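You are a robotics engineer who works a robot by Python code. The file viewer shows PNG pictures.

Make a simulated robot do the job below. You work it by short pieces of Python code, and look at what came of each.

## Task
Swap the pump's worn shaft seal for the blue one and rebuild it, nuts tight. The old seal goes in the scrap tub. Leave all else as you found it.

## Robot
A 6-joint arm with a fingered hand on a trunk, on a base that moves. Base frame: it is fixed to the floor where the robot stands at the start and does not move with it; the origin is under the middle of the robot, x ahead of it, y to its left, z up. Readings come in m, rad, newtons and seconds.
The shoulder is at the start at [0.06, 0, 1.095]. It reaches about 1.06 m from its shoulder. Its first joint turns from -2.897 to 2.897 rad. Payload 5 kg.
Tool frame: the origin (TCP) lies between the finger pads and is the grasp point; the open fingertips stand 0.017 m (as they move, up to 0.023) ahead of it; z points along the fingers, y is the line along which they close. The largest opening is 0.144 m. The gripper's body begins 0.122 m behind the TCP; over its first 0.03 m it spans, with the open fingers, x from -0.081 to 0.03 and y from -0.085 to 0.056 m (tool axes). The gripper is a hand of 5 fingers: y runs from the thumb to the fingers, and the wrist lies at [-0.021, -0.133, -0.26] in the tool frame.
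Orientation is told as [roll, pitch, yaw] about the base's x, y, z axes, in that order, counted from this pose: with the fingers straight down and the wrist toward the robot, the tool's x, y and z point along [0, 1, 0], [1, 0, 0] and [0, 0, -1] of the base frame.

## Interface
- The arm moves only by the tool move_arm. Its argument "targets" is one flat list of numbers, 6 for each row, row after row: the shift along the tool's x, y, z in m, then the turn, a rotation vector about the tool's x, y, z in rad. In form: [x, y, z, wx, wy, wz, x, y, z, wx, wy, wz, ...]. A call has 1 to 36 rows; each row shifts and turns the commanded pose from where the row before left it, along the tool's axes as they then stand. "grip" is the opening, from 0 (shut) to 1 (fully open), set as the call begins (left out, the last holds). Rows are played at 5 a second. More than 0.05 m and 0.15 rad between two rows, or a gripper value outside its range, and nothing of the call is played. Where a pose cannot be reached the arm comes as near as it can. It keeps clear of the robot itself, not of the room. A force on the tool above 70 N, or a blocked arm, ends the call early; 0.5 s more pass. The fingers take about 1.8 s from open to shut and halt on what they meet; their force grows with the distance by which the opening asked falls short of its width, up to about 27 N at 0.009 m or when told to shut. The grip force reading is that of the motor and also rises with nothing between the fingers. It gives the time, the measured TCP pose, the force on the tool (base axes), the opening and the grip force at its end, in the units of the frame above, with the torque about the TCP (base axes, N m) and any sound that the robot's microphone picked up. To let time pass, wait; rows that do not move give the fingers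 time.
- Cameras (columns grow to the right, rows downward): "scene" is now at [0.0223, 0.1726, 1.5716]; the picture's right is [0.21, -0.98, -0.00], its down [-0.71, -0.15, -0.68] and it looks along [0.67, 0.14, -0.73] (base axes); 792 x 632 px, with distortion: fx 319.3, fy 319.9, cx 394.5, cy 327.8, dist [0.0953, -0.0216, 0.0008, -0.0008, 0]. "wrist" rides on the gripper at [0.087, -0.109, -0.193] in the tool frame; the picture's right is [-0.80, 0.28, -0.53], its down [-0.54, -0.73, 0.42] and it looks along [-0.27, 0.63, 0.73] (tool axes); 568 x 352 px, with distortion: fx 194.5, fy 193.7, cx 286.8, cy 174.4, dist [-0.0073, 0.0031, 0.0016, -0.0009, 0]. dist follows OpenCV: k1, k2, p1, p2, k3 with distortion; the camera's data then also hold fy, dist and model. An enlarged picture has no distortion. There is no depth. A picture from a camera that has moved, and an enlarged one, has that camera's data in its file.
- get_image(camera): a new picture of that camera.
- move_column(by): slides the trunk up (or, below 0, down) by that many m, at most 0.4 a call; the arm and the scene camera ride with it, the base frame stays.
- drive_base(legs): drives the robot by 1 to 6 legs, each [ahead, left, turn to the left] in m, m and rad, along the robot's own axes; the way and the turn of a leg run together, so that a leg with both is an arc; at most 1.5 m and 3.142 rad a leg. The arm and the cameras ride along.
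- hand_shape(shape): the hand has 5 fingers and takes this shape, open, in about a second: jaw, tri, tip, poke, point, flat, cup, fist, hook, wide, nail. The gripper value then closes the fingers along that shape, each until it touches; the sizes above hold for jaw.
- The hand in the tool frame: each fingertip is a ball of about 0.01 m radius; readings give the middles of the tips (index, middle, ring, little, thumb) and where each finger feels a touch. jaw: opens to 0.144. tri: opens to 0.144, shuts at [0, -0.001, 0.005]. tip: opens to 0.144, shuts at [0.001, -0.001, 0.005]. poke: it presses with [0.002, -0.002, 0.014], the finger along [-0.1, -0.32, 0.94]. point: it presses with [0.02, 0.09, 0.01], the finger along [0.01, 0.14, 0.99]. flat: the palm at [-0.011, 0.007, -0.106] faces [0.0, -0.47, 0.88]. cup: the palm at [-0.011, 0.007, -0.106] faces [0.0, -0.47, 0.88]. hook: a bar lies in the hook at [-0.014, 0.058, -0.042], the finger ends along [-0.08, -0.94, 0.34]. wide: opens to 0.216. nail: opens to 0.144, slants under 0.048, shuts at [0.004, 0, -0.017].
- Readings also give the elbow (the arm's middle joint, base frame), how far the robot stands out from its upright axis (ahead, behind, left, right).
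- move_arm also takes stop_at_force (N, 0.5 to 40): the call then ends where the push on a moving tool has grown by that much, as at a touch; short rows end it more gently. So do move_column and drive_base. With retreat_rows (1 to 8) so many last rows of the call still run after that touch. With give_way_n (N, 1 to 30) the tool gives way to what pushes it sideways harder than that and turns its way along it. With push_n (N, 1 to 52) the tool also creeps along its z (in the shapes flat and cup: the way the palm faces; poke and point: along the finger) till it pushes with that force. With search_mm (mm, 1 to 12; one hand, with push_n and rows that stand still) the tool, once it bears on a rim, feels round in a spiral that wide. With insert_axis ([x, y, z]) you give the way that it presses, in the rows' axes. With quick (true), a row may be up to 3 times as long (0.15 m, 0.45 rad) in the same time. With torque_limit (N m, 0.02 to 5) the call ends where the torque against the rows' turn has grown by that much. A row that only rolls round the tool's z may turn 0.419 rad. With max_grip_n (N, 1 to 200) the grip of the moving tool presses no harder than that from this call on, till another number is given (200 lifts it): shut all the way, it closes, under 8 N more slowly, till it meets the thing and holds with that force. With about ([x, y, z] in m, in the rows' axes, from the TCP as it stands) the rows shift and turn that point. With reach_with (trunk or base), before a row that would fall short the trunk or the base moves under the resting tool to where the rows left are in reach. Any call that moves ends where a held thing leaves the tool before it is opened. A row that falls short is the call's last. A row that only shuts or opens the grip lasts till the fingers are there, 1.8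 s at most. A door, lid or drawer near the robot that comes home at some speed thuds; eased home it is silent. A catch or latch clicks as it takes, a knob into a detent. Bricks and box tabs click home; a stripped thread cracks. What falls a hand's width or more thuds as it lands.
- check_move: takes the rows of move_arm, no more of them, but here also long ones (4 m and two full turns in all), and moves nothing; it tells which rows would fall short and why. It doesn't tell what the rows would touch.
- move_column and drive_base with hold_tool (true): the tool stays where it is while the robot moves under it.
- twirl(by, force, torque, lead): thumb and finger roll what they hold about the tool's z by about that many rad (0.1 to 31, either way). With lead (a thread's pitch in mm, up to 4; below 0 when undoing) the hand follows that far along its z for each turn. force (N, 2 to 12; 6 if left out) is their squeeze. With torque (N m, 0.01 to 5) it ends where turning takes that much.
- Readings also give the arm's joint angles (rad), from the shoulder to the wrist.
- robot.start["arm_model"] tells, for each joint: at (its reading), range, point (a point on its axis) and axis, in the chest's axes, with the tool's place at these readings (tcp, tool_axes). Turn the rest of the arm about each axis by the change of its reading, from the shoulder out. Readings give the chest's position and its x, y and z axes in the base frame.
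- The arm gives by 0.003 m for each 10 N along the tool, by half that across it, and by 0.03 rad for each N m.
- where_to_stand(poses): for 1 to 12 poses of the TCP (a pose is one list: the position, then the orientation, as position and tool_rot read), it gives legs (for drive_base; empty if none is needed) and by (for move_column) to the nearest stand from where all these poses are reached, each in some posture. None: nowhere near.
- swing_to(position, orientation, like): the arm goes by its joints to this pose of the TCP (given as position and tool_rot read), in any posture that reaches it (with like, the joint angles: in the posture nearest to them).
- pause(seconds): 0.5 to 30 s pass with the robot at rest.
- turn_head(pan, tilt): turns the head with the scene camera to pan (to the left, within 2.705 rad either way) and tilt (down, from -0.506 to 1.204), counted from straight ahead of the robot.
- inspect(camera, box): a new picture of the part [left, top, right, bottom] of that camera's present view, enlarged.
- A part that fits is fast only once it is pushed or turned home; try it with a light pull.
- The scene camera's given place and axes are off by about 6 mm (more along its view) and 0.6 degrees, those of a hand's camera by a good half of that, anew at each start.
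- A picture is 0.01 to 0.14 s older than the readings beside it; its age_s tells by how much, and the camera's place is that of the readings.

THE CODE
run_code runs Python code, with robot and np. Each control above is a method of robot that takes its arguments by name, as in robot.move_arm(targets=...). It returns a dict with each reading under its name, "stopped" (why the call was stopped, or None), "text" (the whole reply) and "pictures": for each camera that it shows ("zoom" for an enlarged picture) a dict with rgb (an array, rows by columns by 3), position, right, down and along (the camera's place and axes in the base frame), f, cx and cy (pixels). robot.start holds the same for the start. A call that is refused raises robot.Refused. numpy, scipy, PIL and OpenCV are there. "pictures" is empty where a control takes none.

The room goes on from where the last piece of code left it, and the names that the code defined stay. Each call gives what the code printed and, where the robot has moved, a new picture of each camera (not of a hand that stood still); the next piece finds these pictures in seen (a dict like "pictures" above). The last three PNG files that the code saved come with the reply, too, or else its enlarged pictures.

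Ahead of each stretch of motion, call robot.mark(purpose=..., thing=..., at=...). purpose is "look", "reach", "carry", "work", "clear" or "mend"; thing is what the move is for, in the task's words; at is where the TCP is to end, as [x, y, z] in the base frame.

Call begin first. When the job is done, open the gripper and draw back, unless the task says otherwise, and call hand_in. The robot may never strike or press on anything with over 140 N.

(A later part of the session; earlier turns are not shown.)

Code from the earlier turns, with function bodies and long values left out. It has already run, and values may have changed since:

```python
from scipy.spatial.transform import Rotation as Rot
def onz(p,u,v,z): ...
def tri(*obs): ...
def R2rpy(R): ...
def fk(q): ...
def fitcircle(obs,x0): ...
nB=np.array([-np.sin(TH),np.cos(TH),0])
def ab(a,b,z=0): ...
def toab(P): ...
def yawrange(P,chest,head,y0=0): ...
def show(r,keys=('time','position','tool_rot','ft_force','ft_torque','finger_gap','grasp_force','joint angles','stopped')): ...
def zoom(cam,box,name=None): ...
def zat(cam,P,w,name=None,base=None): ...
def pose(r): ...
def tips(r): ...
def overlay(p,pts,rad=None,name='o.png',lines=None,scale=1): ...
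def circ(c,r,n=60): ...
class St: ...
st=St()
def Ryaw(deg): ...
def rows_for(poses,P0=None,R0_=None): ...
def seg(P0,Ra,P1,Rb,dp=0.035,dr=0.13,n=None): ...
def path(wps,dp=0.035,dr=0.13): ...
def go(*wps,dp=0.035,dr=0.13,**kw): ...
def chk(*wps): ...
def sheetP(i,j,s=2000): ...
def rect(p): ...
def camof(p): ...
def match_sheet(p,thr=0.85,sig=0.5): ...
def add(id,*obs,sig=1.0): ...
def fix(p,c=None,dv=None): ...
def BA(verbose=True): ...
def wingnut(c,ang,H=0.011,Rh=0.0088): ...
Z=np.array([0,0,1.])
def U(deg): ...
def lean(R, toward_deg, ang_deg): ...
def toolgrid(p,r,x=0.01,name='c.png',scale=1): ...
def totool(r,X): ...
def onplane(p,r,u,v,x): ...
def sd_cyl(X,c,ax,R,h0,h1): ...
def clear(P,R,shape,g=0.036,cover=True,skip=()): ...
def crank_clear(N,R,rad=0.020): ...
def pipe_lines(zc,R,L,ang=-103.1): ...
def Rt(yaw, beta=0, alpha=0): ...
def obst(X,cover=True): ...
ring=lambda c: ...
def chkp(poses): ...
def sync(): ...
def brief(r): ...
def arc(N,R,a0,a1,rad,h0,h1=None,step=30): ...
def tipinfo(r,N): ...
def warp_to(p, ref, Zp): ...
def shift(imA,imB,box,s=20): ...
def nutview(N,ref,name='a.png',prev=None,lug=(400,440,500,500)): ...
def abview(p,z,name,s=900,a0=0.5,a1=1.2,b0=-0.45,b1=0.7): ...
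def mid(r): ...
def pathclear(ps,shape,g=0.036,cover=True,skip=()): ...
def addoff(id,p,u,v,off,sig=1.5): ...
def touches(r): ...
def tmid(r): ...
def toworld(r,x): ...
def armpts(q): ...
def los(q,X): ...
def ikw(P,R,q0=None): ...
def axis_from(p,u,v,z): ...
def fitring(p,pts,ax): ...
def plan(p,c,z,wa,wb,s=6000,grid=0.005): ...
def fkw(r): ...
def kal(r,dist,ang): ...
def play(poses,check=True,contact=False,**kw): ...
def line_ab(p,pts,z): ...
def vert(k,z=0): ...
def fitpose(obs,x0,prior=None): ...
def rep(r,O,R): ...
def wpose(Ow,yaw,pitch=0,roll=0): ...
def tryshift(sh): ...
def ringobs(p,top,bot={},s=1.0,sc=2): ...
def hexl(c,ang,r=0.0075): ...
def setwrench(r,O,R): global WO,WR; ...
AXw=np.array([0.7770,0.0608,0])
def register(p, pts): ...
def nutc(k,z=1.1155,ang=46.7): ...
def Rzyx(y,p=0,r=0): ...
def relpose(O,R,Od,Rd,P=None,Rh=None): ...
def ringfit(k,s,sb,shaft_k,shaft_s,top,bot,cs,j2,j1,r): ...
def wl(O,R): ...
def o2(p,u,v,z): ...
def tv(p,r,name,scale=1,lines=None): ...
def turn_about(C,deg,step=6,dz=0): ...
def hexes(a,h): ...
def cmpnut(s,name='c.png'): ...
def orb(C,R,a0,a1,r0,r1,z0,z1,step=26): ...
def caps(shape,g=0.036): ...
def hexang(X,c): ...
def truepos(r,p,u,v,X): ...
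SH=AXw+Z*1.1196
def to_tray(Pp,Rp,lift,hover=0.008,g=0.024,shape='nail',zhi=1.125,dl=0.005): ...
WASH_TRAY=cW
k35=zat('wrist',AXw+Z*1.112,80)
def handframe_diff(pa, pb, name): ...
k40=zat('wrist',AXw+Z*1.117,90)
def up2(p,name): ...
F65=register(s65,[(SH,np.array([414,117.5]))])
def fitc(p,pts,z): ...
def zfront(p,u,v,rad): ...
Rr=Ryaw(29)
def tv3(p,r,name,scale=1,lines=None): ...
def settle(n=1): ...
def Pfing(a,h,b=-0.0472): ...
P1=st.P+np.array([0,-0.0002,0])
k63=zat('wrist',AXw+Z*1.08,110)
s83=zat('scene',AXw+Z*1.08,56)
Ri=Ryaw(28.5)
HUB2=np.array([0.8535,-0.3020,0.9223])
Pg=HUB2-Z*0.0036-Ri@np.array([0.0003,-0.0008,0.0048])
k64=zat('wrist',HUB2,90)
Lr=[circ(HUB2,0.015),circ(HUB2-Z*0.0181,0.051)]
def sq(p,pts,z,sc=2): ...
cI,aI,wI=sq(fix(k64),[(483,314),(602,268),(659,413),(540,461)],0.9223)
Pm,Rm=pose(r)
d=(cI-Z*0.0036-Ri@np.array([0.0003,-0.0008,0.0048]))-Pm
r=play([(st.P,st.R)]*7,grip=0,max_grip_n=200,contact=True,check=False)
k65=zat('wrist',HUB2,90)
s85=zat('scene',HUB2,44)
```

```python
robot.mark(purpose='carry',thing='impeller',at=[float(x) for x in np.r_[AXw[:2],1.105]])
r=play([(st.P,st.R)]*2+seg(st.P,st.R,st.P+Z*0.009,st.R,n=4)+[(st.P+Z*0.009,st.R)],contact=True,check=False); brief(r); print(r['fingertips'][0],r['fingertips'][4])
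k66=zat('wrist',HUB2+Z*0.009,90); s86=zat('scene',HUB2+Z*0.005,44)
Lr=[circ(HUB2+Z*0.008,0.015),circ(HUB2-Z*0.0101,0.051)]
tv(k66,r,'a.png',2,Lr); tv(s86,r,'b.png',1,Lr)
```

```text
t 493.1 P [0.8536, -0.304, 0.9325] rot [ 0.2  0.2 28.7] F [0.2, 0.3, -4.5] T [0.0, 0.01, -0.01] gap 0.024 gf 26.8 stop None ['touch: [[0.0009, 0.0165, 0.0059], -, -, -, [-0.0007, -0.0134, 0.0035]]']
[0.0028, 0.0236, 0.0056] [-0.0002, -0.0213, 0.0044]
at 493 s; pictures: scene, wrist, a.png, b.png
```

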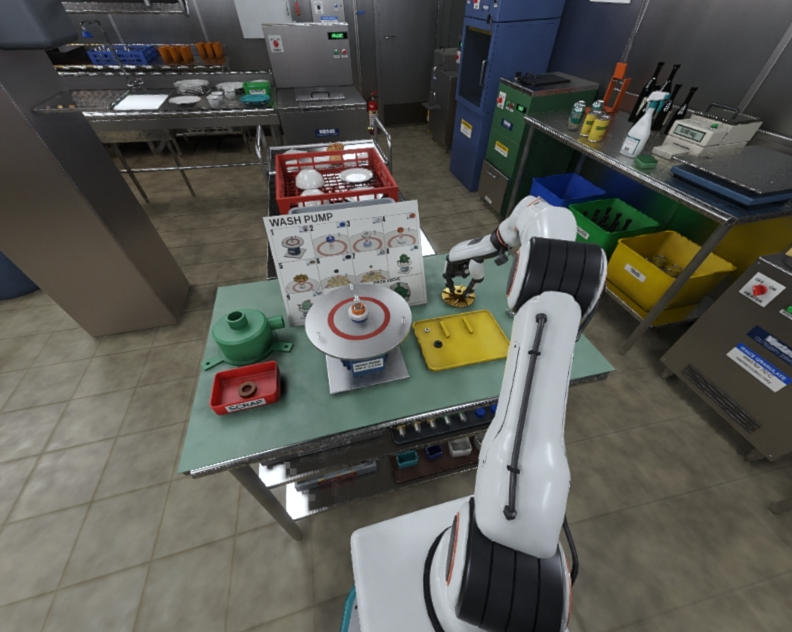

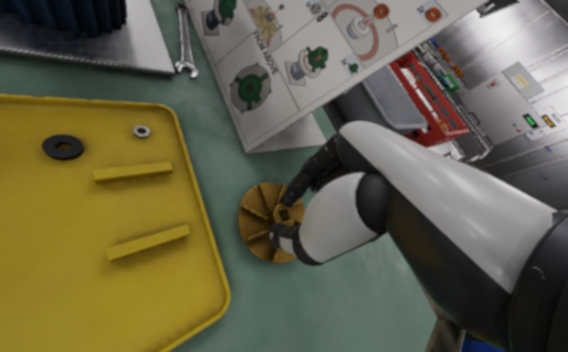

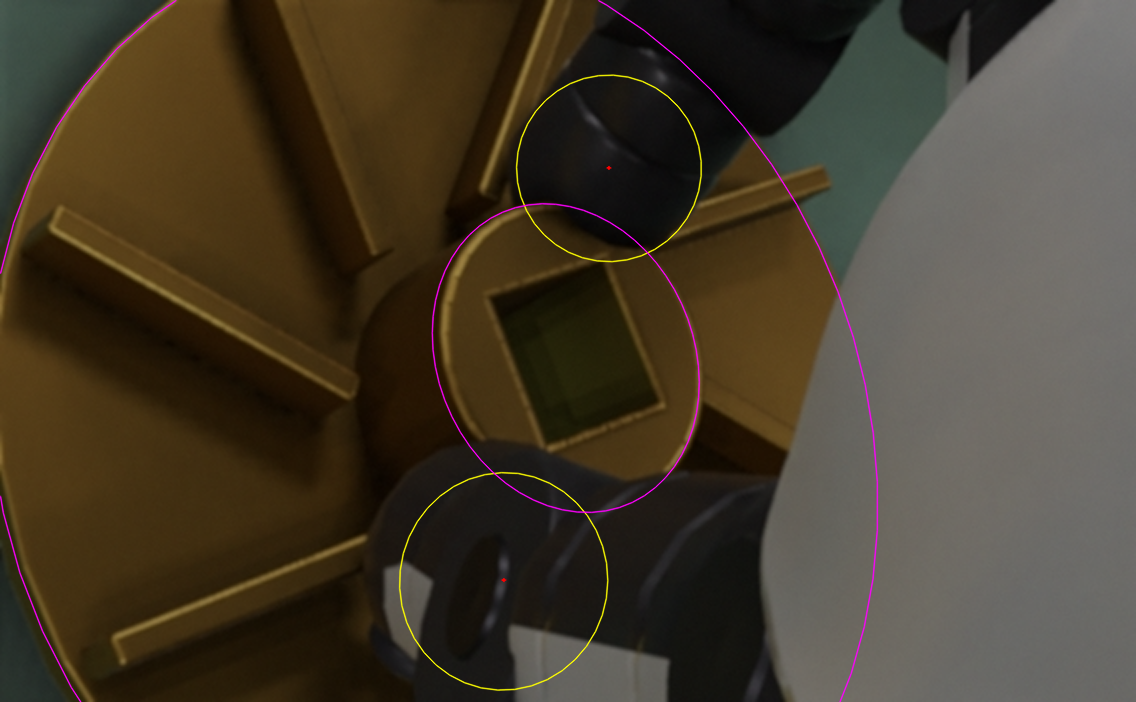

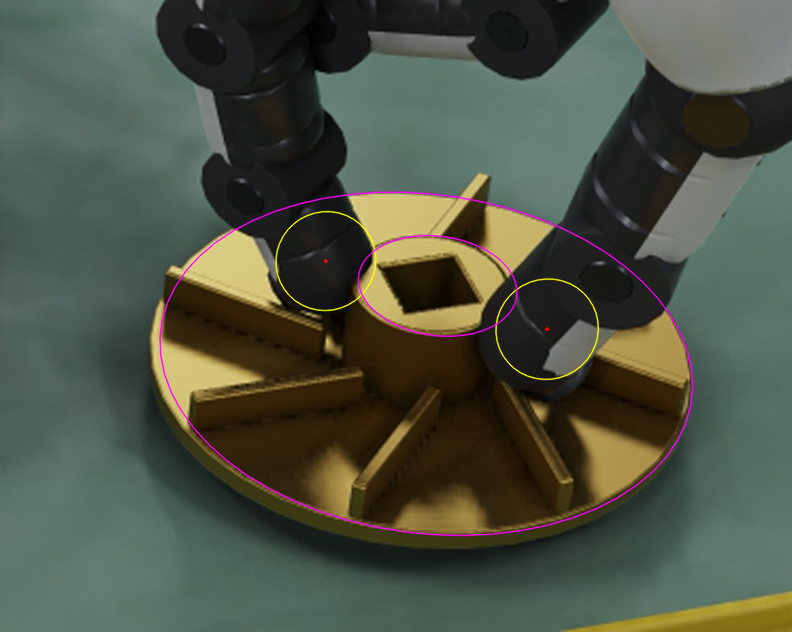

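```python
cI,aI,wI=sq(fix(k66),[(485,295),(607,257),(667,406),(547,450)],0.9308); hI=totool(r,cI); print(cI,aI,hI)
Ri2=Ryaw(28.5+(-14.2-aI)); print(28.5+(-14.2-aI))
Ph=np.r_[(AXw-Ri2@hI)[:2],1.149]
wps=[(st.P+Z*0.04,Ri,0.014),(ab(0.885,-0.08,1.06),Ri,0.028),(ab(0.83,0.02,1.15),Ri,0.03),(Ph+Z*0.008-nB*0.03,Ri2,0.028),(Ph+Z*0.005,Ri2,0.011),(Ph,Ri2,0.003)]
r=go(*wps,contact=True); brief(r); print(st.err)
k67=zat('wrist',AXw+Z*1.145,90); s87=zat('scene',AXw+Z*1.125,60)
def sql(c,a,w): return [np.array(c)+w/2**.5*U(a+45+90*k) for k in range(5)]
Lr=[circ(AXw+Z*1.147,0.015),circ(AXw+Z*1.129,0.051),sql(AXw+Z*1.147,-14.2,0.0152)]
tv(k67,r,'a.png',2,Lr); tv(s87,r,'b.png',1,Lr)
```

```text
[ 0.8541 -0.3023  0.9308] -15.757388249154172 [0.0012 0.0013 0.0017]
30.057388249154172
t 498.8 P [0.7772, 0.0598, 1.1479] rot [-0.1  0.  30. ] F [0.1, -0.1, -3.2] T [-0.01, -0.01, 0.01] gap 0.0241 gf 27.1 stop None ['touch: [[-0.0001, 0.017, 0.0059], -, -, -, [0.0001, -0.0125, 0.0044]]']
[ 0.0007  0.0007 -0.0011]
at 499 s; pictures: scene, wrist, a.png, b.png
```

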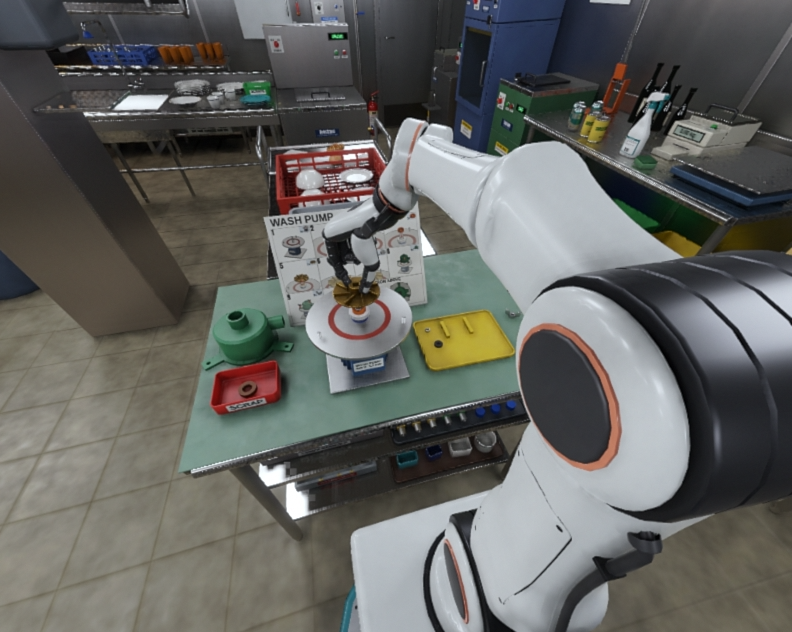

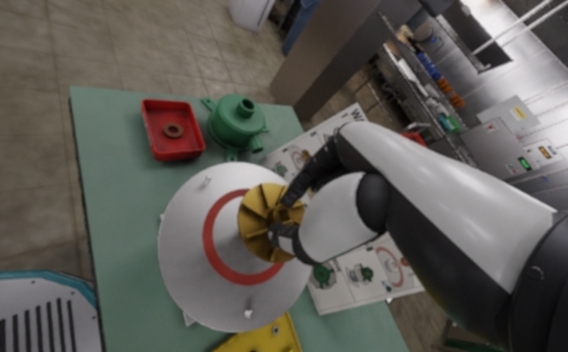

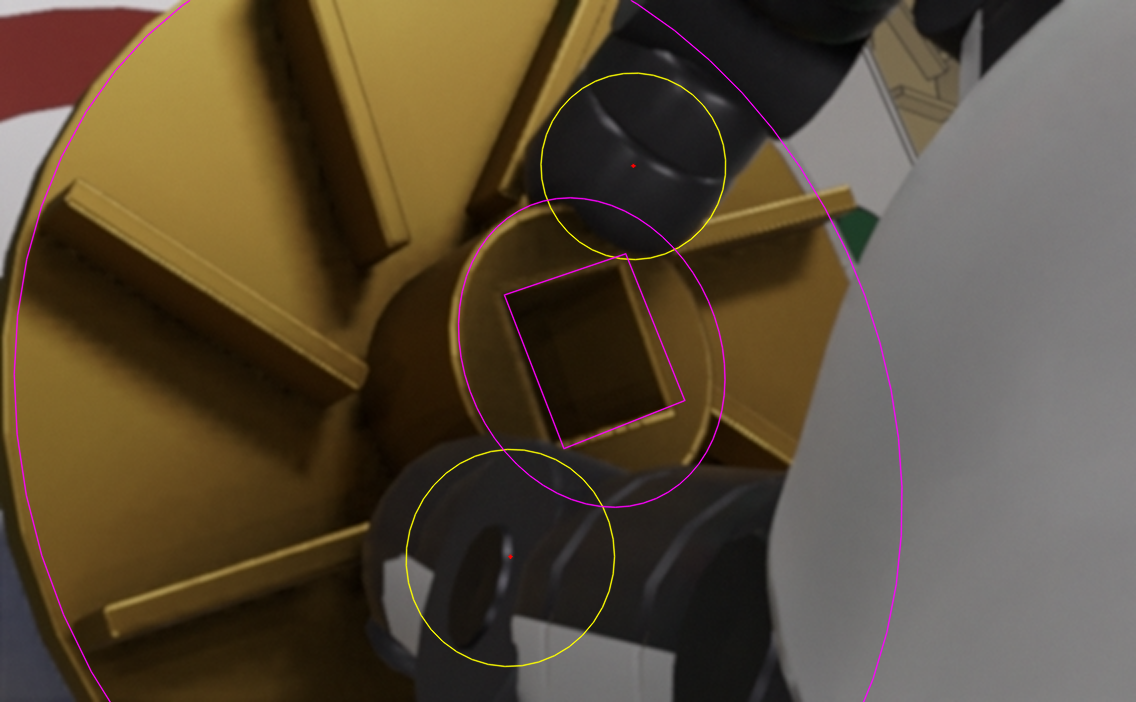

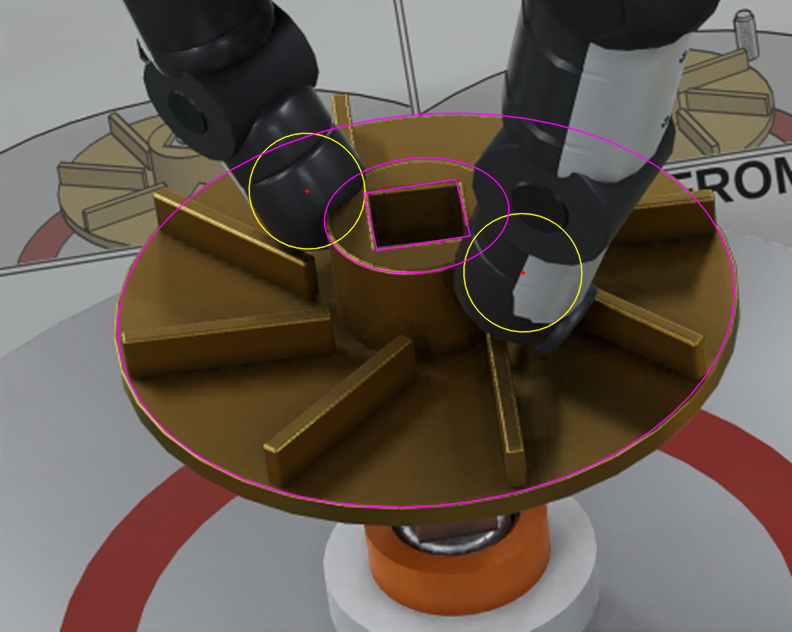

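```python
cI,aI,wI=sq(fix(k67),[(500,291),(622,262),(676,412),(553,447)],1.1465); print(cI,aI,wI)
cS_,aS,wS=sq(fix(s87),[(365,192),(462,182),(470,237),(375,249)],1.1465,1); print(cS_,aS,wS)
da=-14.3-(aI*0.6+aS*0.4); c=(cI+cS_)/2; print(da,c-AXw)
D=Rot.from_euler('z',da,degrees=True).as_matrix()
P1=np.r_[(AXw+D@(st.P-c))[:2],st.P[2]]; R1=D@st.R
r=go((P1-Z*0.003,R1,0.003),(P1-Z*0.0185,R1,0.004),stop_at_force=3,contact=True); brief(r); print(st.err)
k68=zat('wrist',AXw+Z*1.127,70); s88=zat('scene',AXw+Z*1.115,56)
Lr=[circ(AXw+Z*1.128,0.015),circ(AXw+Z*1.11,0.051),sql(AXw+Z*1.128,-14.3,0.0152),circ(SH,0.003)]
tv(k68,r,'a.png',2,Lr); tv(s88,r,'b.png',1,Lr)
```

```text
[0.7765 0.0608 1.1465] -17.822023830000642 0.015047081811329658
[0.7773 0.0604 1.1465] -17.49062768611041 0.015284577140426563
3.3894653724445476 [-0.0001 -0.0002  1.1465]
t 500.5 P [0.7773, 0.0587, 1.1305] rot [-0.1  0.2 33.1] F [0.7, 0.7, -3.8] T [0.01, 0.02, -0.01] gap 0.0241 gf 26.8 stop None ['touch: [[-0.0002, 0.0167, 0.0059], -, -, -, [-0.0014, -0.0128, 0.0044]]']
[ 0.0006 -0.0006  0.    ]
at 501 s; pictures: scene, wrist, a.png, b.png
```

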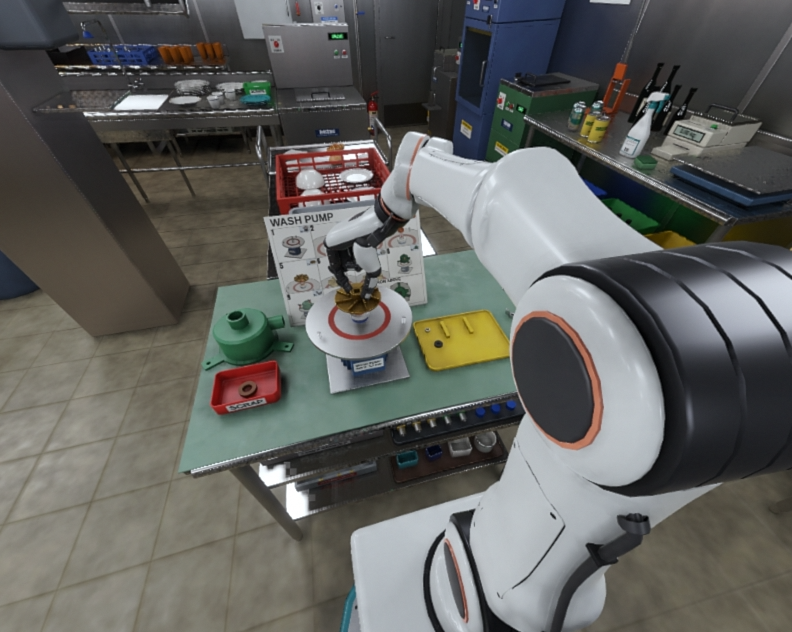

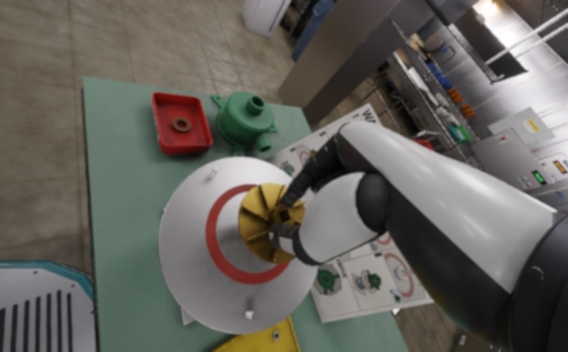

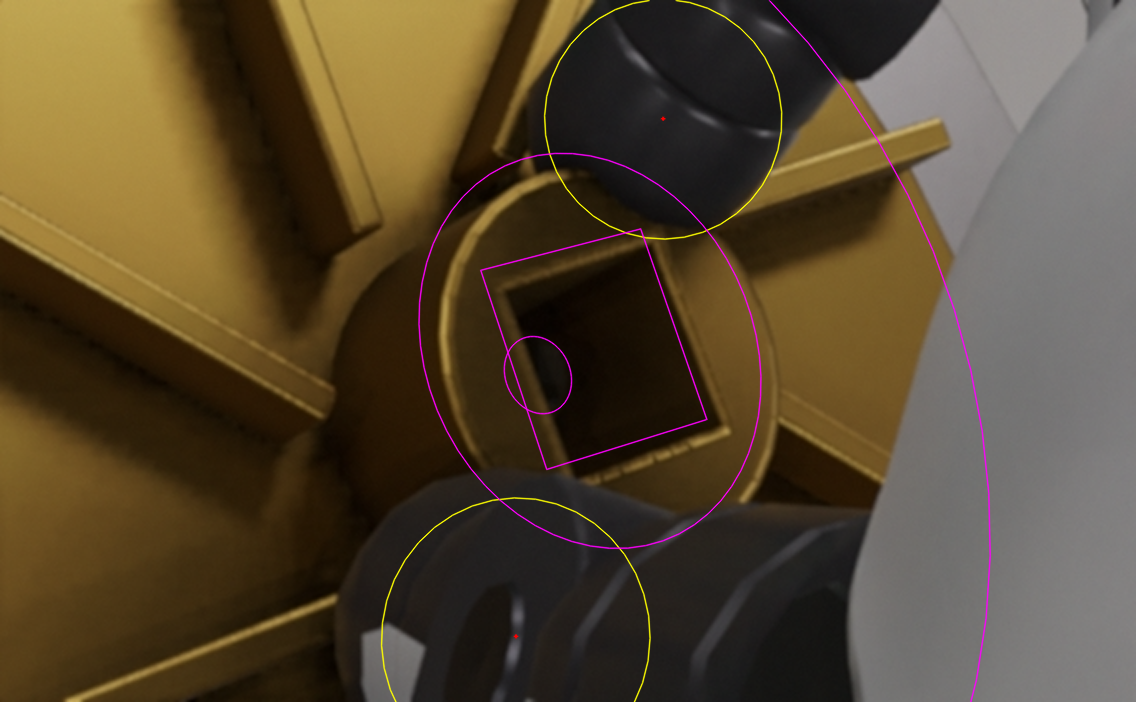

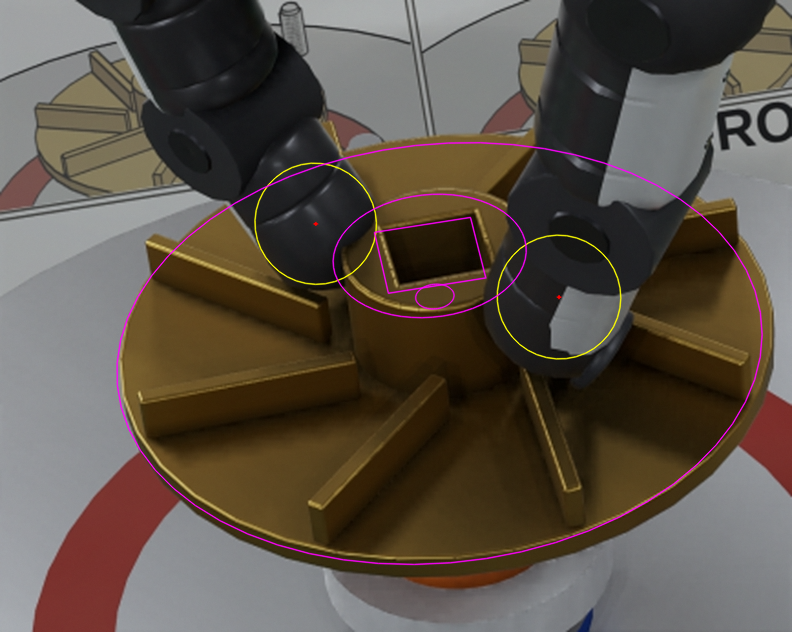

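```python
wp=[(500,288),(658,238),(731,432),(571,488)]; sp_=[(381,226),(478,210),(496,270),(397,288)]
X=np.array([tri((fix(k68),a[0]/2,a[1]/2),(fix(s88),*b))[0] for a,b in zip([wp[0],wp[1],wp[2],wp[3]],[sp_[3],sp_[0],sp_[1],sp_[2]])]); print(X)
c,e=tri((fix(k68),*np.mean(wp,0)/2),(fix(s88),*np.mean(sp_,0))); print(c,e,c-AXw)
aI=sq(fix(k68),wp,c[2])[1]; aS=sq(fix(s88),sp_,c[2],1)[1]; print(aI,aS)
da=np.clip(-14.3-(aI+aS)/2,-3,3)*0.7
D=Rot.from_euler('z',da,degrees=True).as_matrix()
P1=np.r_[(AXw+D@(st.P-c)+0.15*(c-AXw))[:2],st.P[2]]; R1=D@st.R
r=go((P1-Z*0.0005,R1,0.002),(P1-Z*0.008,R1,0.002),(P1-Z*0.029,R1,0.004),stop_at_force=4,contact=True); brief(r); print(st.err)
k69=zat('wrist',AXw+Z*1.11,90); s89=zat('scene',AXw+Z*1.095,56)
Lr=[circ(AXw+Z*1.1033,0.015),circ(AXw+Z*1.0852,0.051),sql(AXw+Z*1.1033,-14.3,0.0152),circ(SH,0.003)]
tv(k69,r,'a.png',2,Lr); tv(s89,r,'b.png',1,Lr)
```

```text
[[0.7728 0.0681 1.1272]
 [0.7872 0.0648 1.128 ]
 [0.7844 0.0495 1.1273]
 [0.7689 0.0531 1.1277]]
[0.7782 0.0589 1.1276] [0.0, 0.0] [ 0.0012 -0.0019  1.1276]
-12.611220663796992 -12.932996523252044
t 503.3 P [0.7763, 0.0606, 1.1061] rot [-0.2  0.2 32.5] F [-1.6, 1.8, -2.2] T [-0.02, 0.04, -0.03] gap 0.0247 gf 26.8 stop stopped in row 11: the force on the tool changed by as much as was asked; the commanded pose now lies on the row's line, as far along as the tool got ['touch: [[-0.0006, 0.0159, 0.0059], -, -, -, [-0.0005, -0.0138, 0.0034]]', "stopped in row 11: the force on the tool changed by as much as was asked; the commanded pose now lies on the row's line, as far along as the tool got"]
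[ 0.0006 -0.0003  0.    ]
at 503 s; pictures: scene, wrist, a.png, b.png
```

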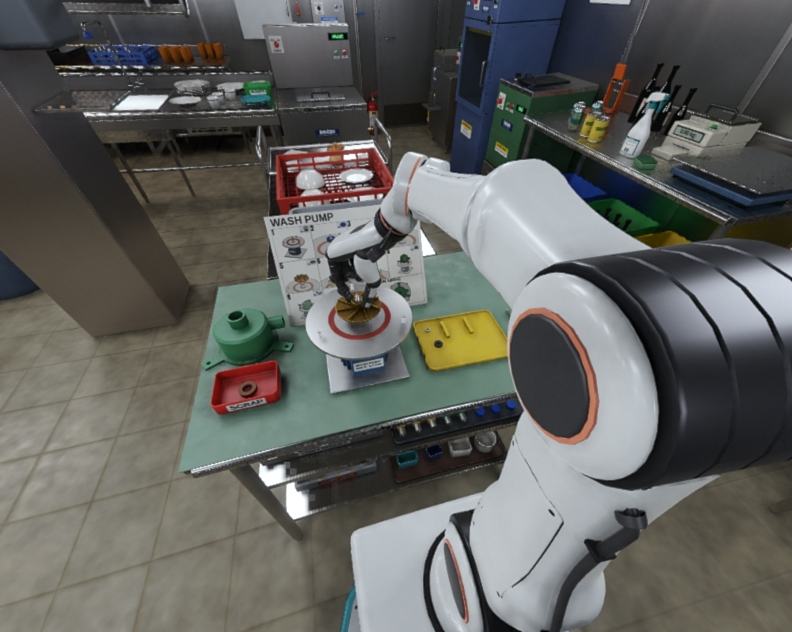

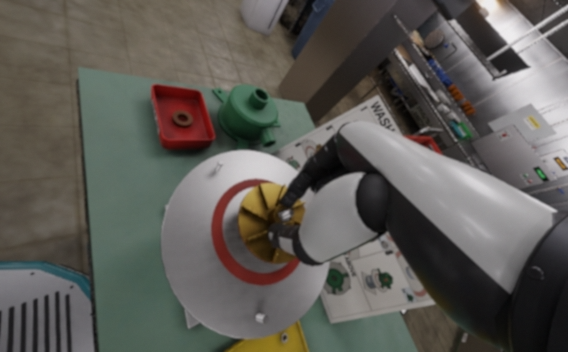

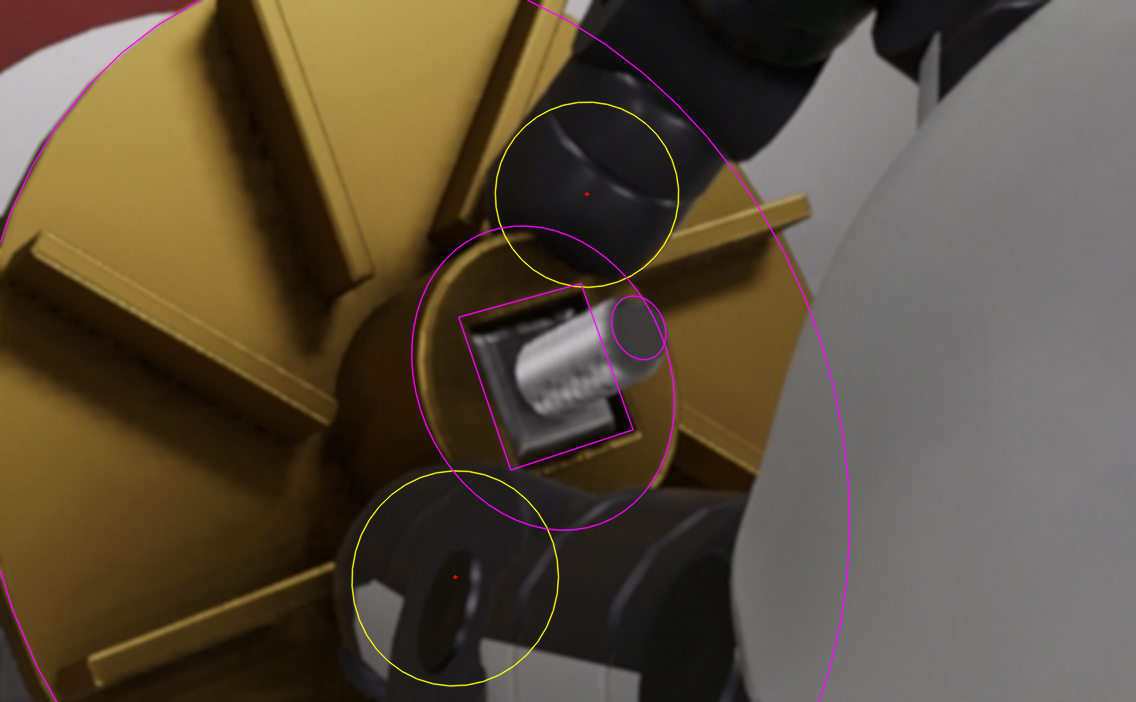

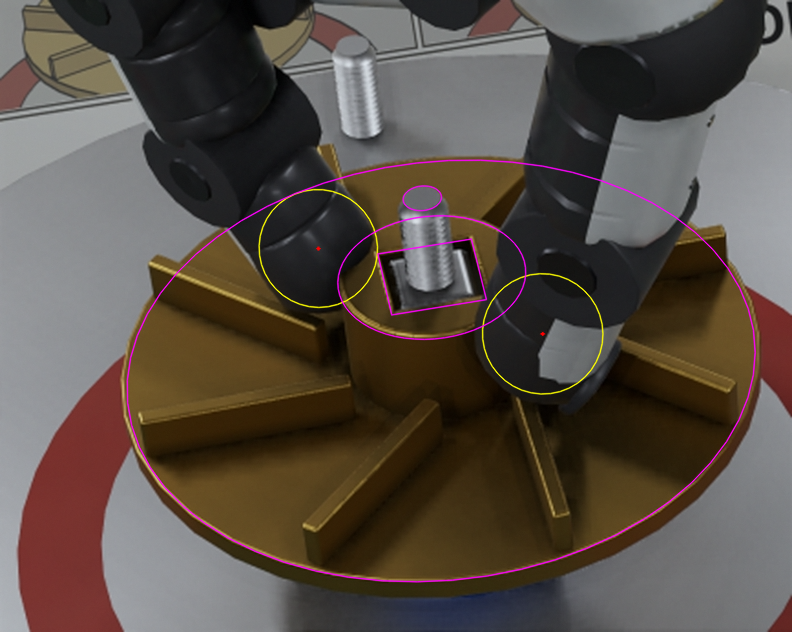

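```python
r=go((st.P+np.array([-0.0004,0.0004,-0.0012]),st.R),contact=True,check=False); brief(r)
robot.mark(purpose='clear',thing='impeller',at=[float(x) for x in st.P+Z*0.04])
r=play([(st.P,st.R)]*2,grip=0.038/0.144,contact=True,check=False); brief(r)
Rp=Ryaw(17); NW=np.array([0.0,-0.0014,0])
Pg=np.r_[(WASH_TRAY-Rp@NW)[:2],0.8995]
robot.mark(purpose='reach',thing='black washer',at=[float(x) for x in Pg])
r=go((st.P+Z*0.015,st.R,0.008),(st.P+Z*0.04-nB*0.01,st.R,0.02),(np.r_[(Pg+nB*0.03)[:2],1.135],Ryaw(20),0.035),contact=True)
r=robot.hand_shape(shape='nail'); st.r=r
wps=[(np.r_[(Pg-nB*0.006)[:2],1.08],Rp,0.025),(Pg+Z*0.06-nB*0.003,Rp,0.03),(Pg+Z*0.024,Rp,0.014),(Pg+Z*0.016,Rp,0.004)]
print([clear(P,R,'tip',max(0.034,0.144-0.016*(i+1)),cover=False,skip=('table',))[0] for i,(P,R) in enumerate(path(wps))])
r=go(*wps,grip=0.034/0.144,max_grip_n=5,contact=True); brief(r); print(st.err)
k70=zat('wrist',WASH_TRAY+Z*0.005,80); s90=zat('scene',AXw+Z*1.095,56,'c.png')
Lr=[circ(WASH_TRAY,0.012)]
tv(k70,r,'a.png',2,Lr)
```

```text
t 503.7 P [0.7761, 0.0606, 1.1061] rot [-0.2  0.2 32.5] F [-0.3, 1.2, -2.0] T [-0.01, 0.0, -0.01] gap 0.0247 gf 26.9 stop None ['touch: [[0.0003, 0.0158, 0.0056], -, -, -, [-0.001, -0.0145, 0.0038]]']
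t 505.4 P [0.7754, 0.0592, 1.1049] rot [-0.2  0.2 32.5] F [0.7, 0.0, -0.5] T [0.03, -0.02, -0.02] gap 0.0421 gf 0.1 stop None ['mean force: [-0.04, -0.08, 0.98]', 'touch: [[0.0066, 0.0345, 0.0113], -, -, -, -]']
[0.0586, 0.0528, 0.0559, 0.0513, 0.0476, 0.0443, 0.0417, 0.0375, 0.0346, 0.0335, 0.0341, 0.0349, 0.0357, 0.0366]
t 512.0 P [0.715, -0.1365, 0.9156] rot [ 0.   0.1 16.7] F [-0.9, 0.0, -0.2] T [0.03, -0.01, -0.01] gap 0.0346 gf 0.0 stop None []
[-0.0007 -0.0008  0.0001]
at 512 s; pictures: scene, wrist, c.png, a.png
```

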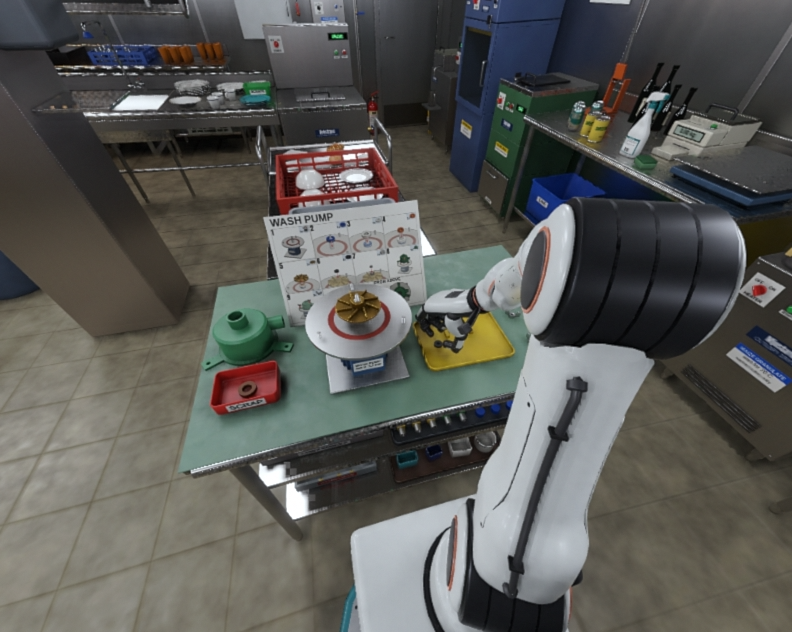

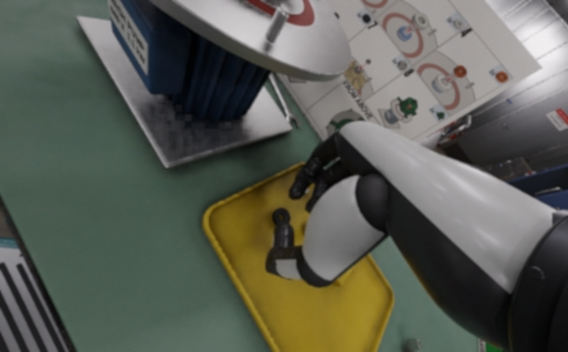

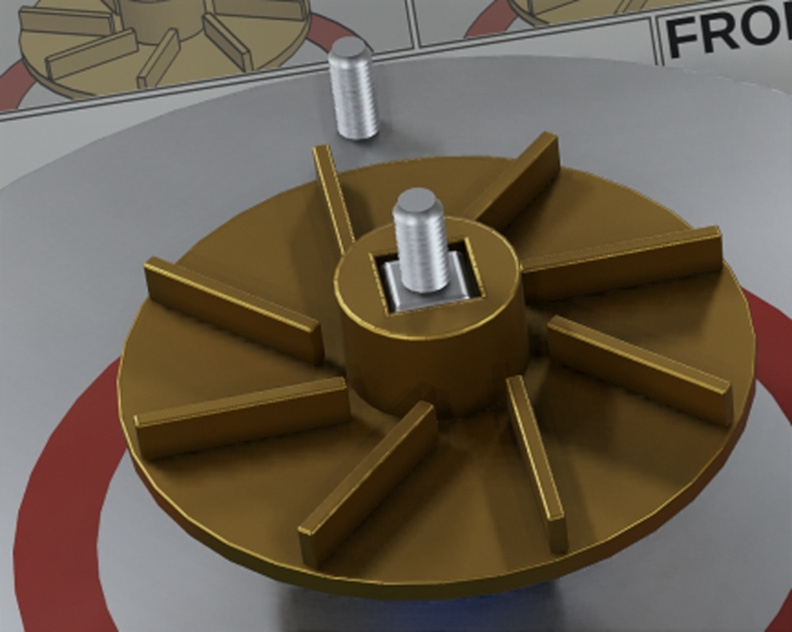

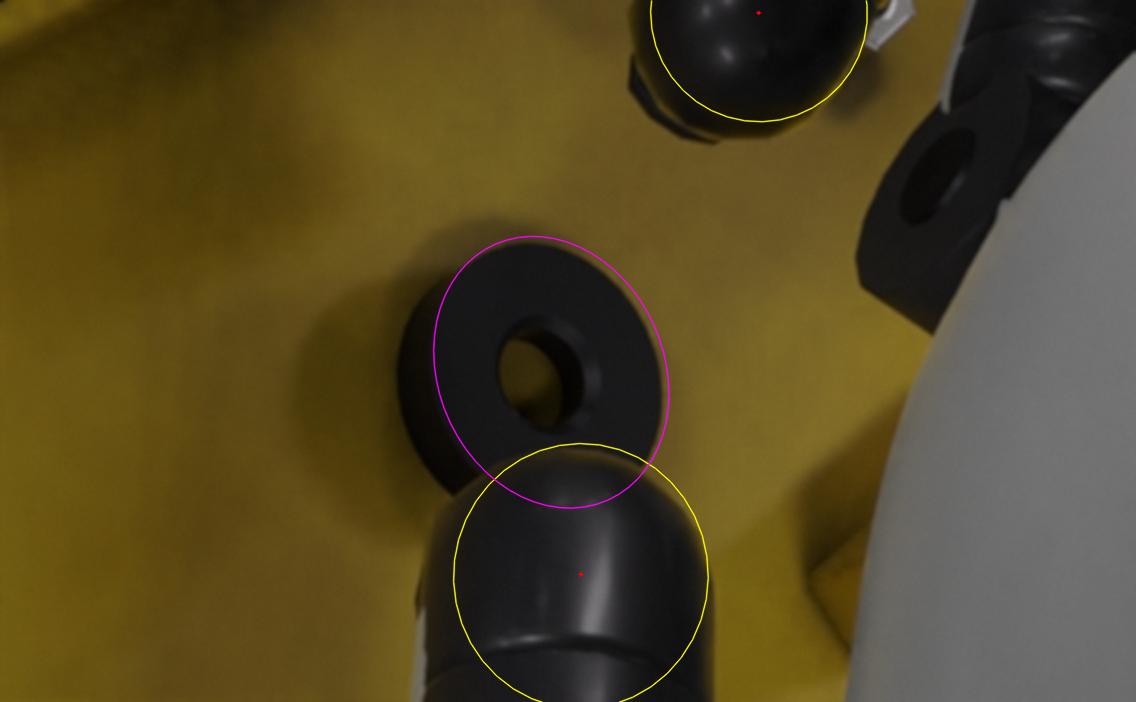

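```python
r=go((Pg+Z*0.005+np.array([0,0.0003,0]),Rp,0.004),(Pg-Z*0.003+np.array([0,0.0003,0]),Rp,0.003),stop_at_force=2.5,contact=True); brief(r)
r=play([(st.P,st.R)]*4,grip=0,max_grip_n=5,contact=True,check=False); brief(r)
robot.mark(purpose='carry',thing='black washer',at=[float(x) for x in np.r_[AXw[:2],1.099]])
r=go((st.P+Z*0.006,st.R,0.003),(st.P+Z*0.02,st.R,0.007),contact=True); brief(r)
k71=zat('wrist',st.P+Z*0.008,70); s91=zat('scene',st.P+Z*0.008,26); tv(k71,r,'a.png',2); tv(s91,r,'b.png',1)
```

```text
t 514.0 P [0.7162, -0.1358, 0.8984] rot [ 0.   0.1 16.7] F [0.7, -0.5, 2.1] T [0.03, -0.03, -0.02] gap 0.0342 gf 0.0 stop stopped in row 6: the force on the tool changed by as much as was asked; the commanded pose now lies on the row's line, as far along as the tool got ['touch: [[0.0082, 0.0218, -0.005], -, -, -, -]', "stopped in row 6: the force on the tool changed by as much as was asked; the commanded pose now lies on the row's line, as far along as the tool got"]
t 516.4 P [0.7159, -0.1354, 0.8982] rot [-0.1  0.1 16.8] F [-0.1, 0.7, 2.3] T [-0.02, 0.02, 0.01] gap 0.0161 gf 4.6 stop None ['mean force: [0.11, 0.01, 1.9]', 'touch: [[0.0012, 0.0086, -0.0107], -, -, -, [0.0003, -0.0133, -0.009]]']
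t 518.6 P [0.7154, -0.1343, 0.9169] rot [-0.1  0.1 16.8] F [0.2, 0.9, -0.5] T [0.0, 0.01, 0.01] gap 0.0154 gf 5.1 stop None ['touch: [[-0.0002, 0.009, -0.009], -, -, -, [-0.0006, -0.0125, -0.0082]]']
at 519 s; pictures: scene, wrist, a.png, b.png
```

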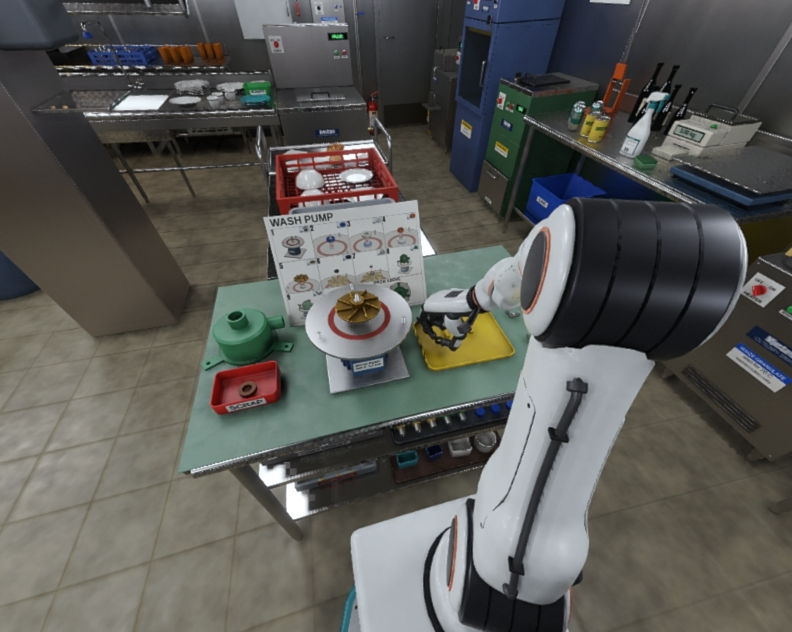

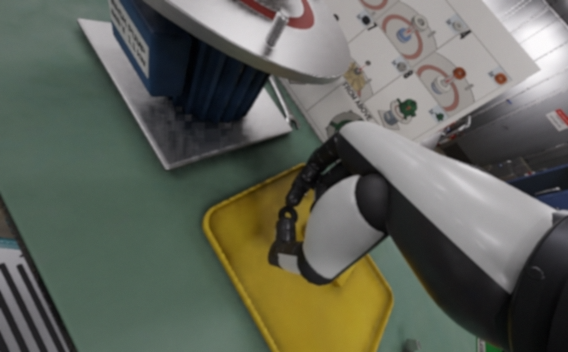

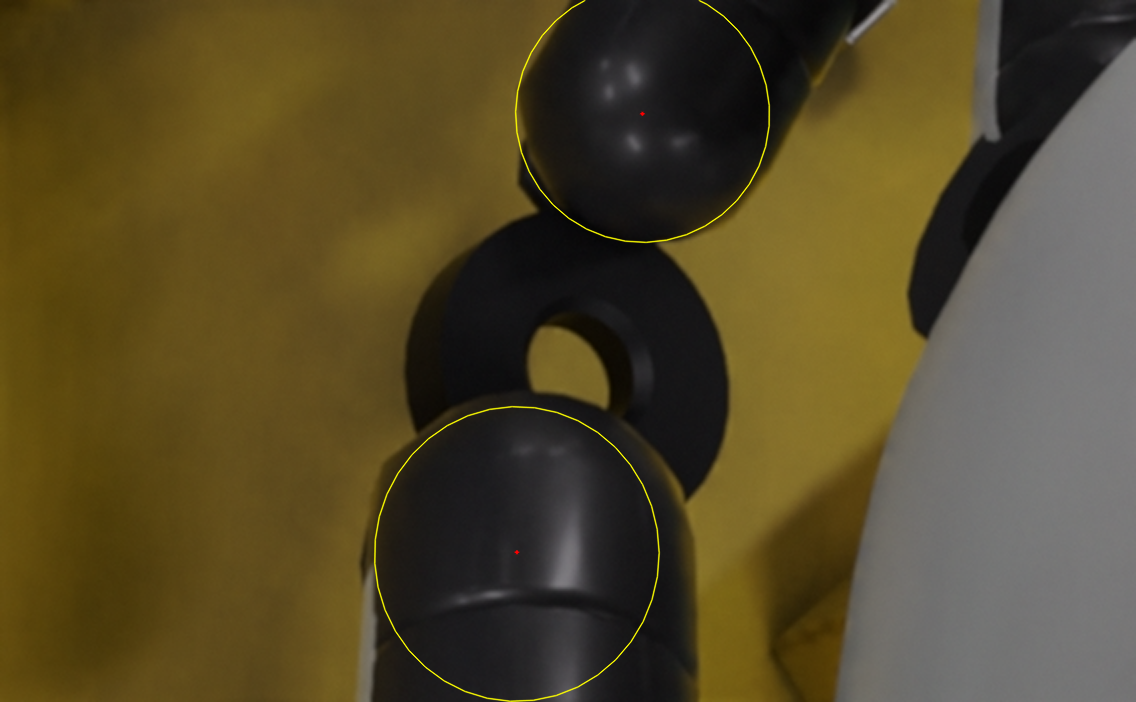

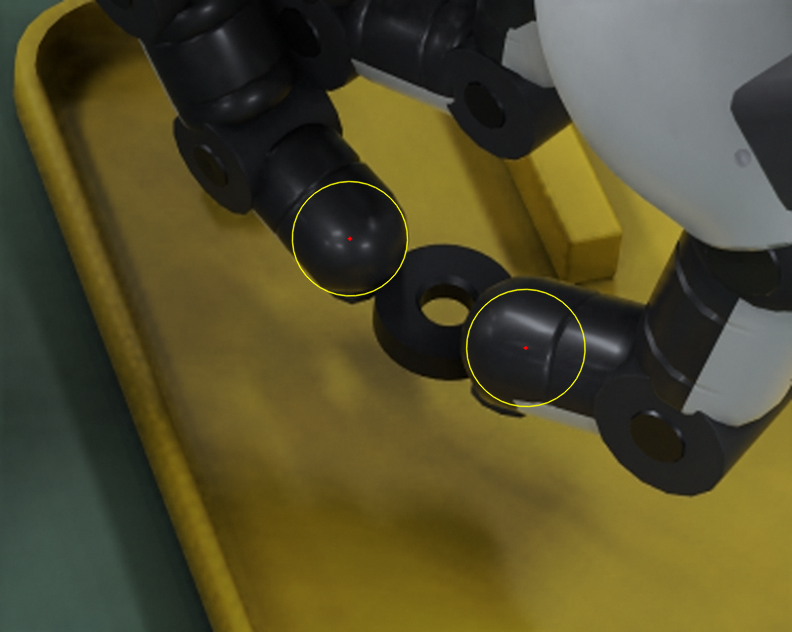

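```python
c=onz(fix(k71),588/2,370/2,pose(r)[0][2]+0.0112); hW=totool(r,c); print(hW,totool(r,tri((fix(k71),588/2,370/2),(fix(s91),446,299))[0]))
Rn=Ryaw(40)
Ph=np.r_[(AXw-Rn@hW)[:2],1.1196+0.003-0.0054]
wps=[(np.r_[(st.P-nB*0.004)[:2],1.06],st.R,0.03),(np.r_[(st.P+nB*0.03)[:2],1.125],Ryaw(24),0.03),(Ph+Z*0.012-nB*0.025,Rn,0.03),(Ph+Z*0.006,Rn,0.01),(Ph,Rn,0.002)]
r=go(*wps,contact=True); brief(r); print(st.err)
k72=zat('wrist',AXw+Z*1.124,50); s92=zat('scene',AXw+Z*1.122,24)
Lr=[circ(AXw+Z*1.1284,0.012),circ(AXw+Z*1.1284,0.0054),circ(SH,0.003)]
tv(k72,r,'a.png',2,Lr); tv(s92,r,'b.png',1,Lr)
```

```text
[-0.001  -0.0024 -0.0112] [-0.0019 -0.001  -0.0095]
t 523.1 P [0.7789, 0.0642, 1.1148] rot [-0.1  0.  39.9] F [0.7, -0.2, 0.6] T [-0.03, 0.01, 0.01] gap 0.0151 gf 5.2 stop None ['touch: [[0.0002, 0.009, -0.0075], -, -, -, [-0.0025, -0.0128, -0.0077]]']
[ 0.0007  0.0011 -0.0024]
at 523 s; pictures: scene, wrist, a.png, b.png
```

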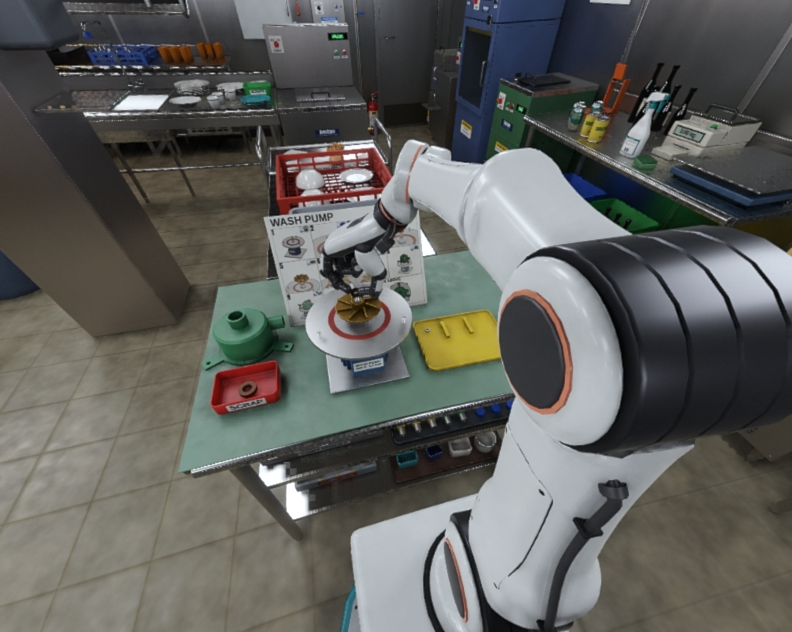

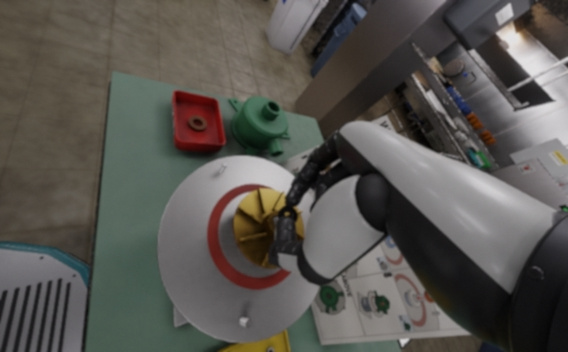

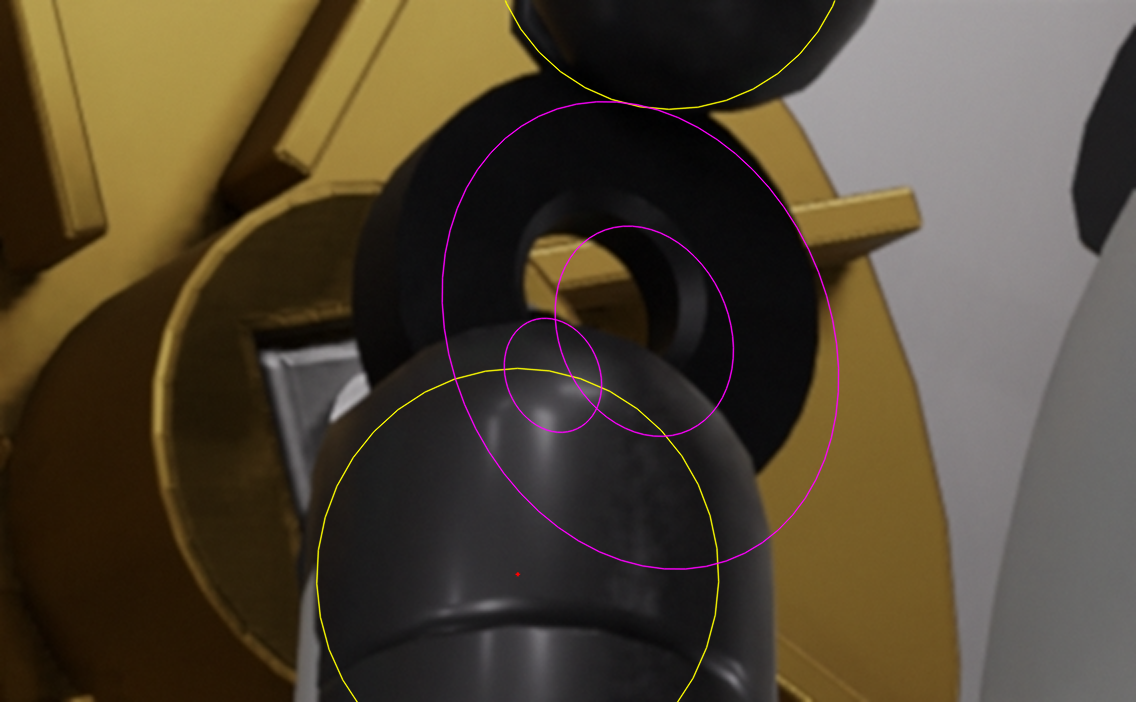

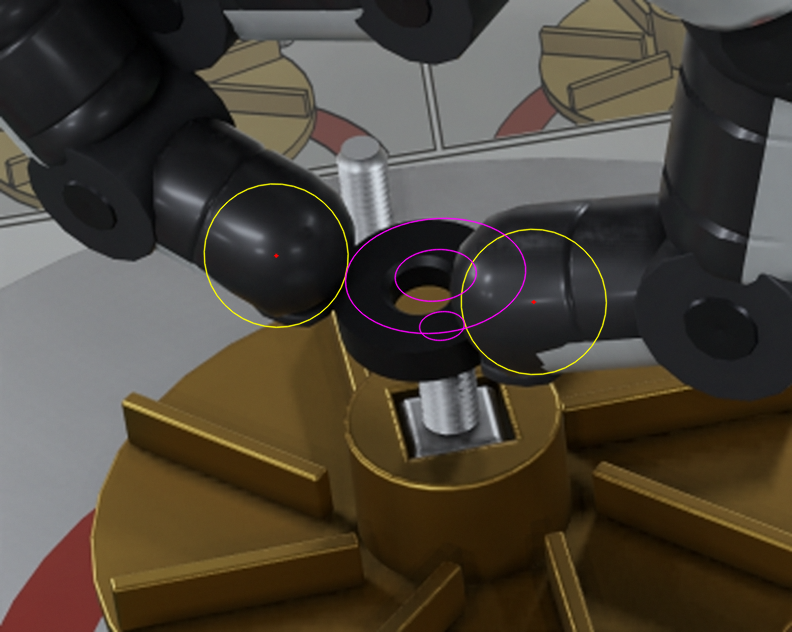

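```python
c,e=tri((fix(k72),612/2,290/2),(fix(s92),423,283)); print(c,e,c-AXw)
# the hole's lower mouth: the washer leans about 10 deg toward the camera side
cb=c-Rn[:,0]*0.0058*np.sin(np.radians(9))
P1=st.P+np.r_[(AXw-cb)[:2],0]; print(P1-st.P)
r=go((P1,Rn,0.002),(P1-Z*0.008,Rn,0.002),(np.r_[P1[:2],1.0975],Rn,0.003),stop_at_force=2.2,contact=True); brief(r); print(st.err)
k73=zat('wrist',AXw+Z*1.112,60); s93=zat('scene',AXw+Z*1.122,24)
Lr=[circ(AXw+Z*1.1093,0.012),circ(SH,0.003)]
tv(k73,r,'a.png',2,Lr); tv(s93,r,'b.png',1,Lr)
```

```text
[0.7757 0.0632 1.129 ] [0.0001, 0.0001] [-0.0013  0.0024  1.129 ]
[ 0.0007 -0.0017  0.    ]
t 525.9 P [0.779, 0.0608, 1.098] rot [-0.1 -0.1 39.9] F [0.3, 0.3, 0.8] T [-0.01, 0.03, -0.02] gap 0.0151 gf 4.8 stop stopped in row 10: the force on the tool changed by as much as was asked; the commanded pose now lies on the row's line, as far along as the tool got ['touch: [[0.001, 0.0092, -0.0089], -, -, -, [0.0002, -0.0115, -0.0079]]', "stopped in row 10: the force on the tool changed by as much as was asked; the commanded pose now lies on the row's line, as far along as the tool got"]
[ 0.0001 -0.0006  0.0001]
at 526 s; pictures: scene, wrist, a.png, b.png
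```

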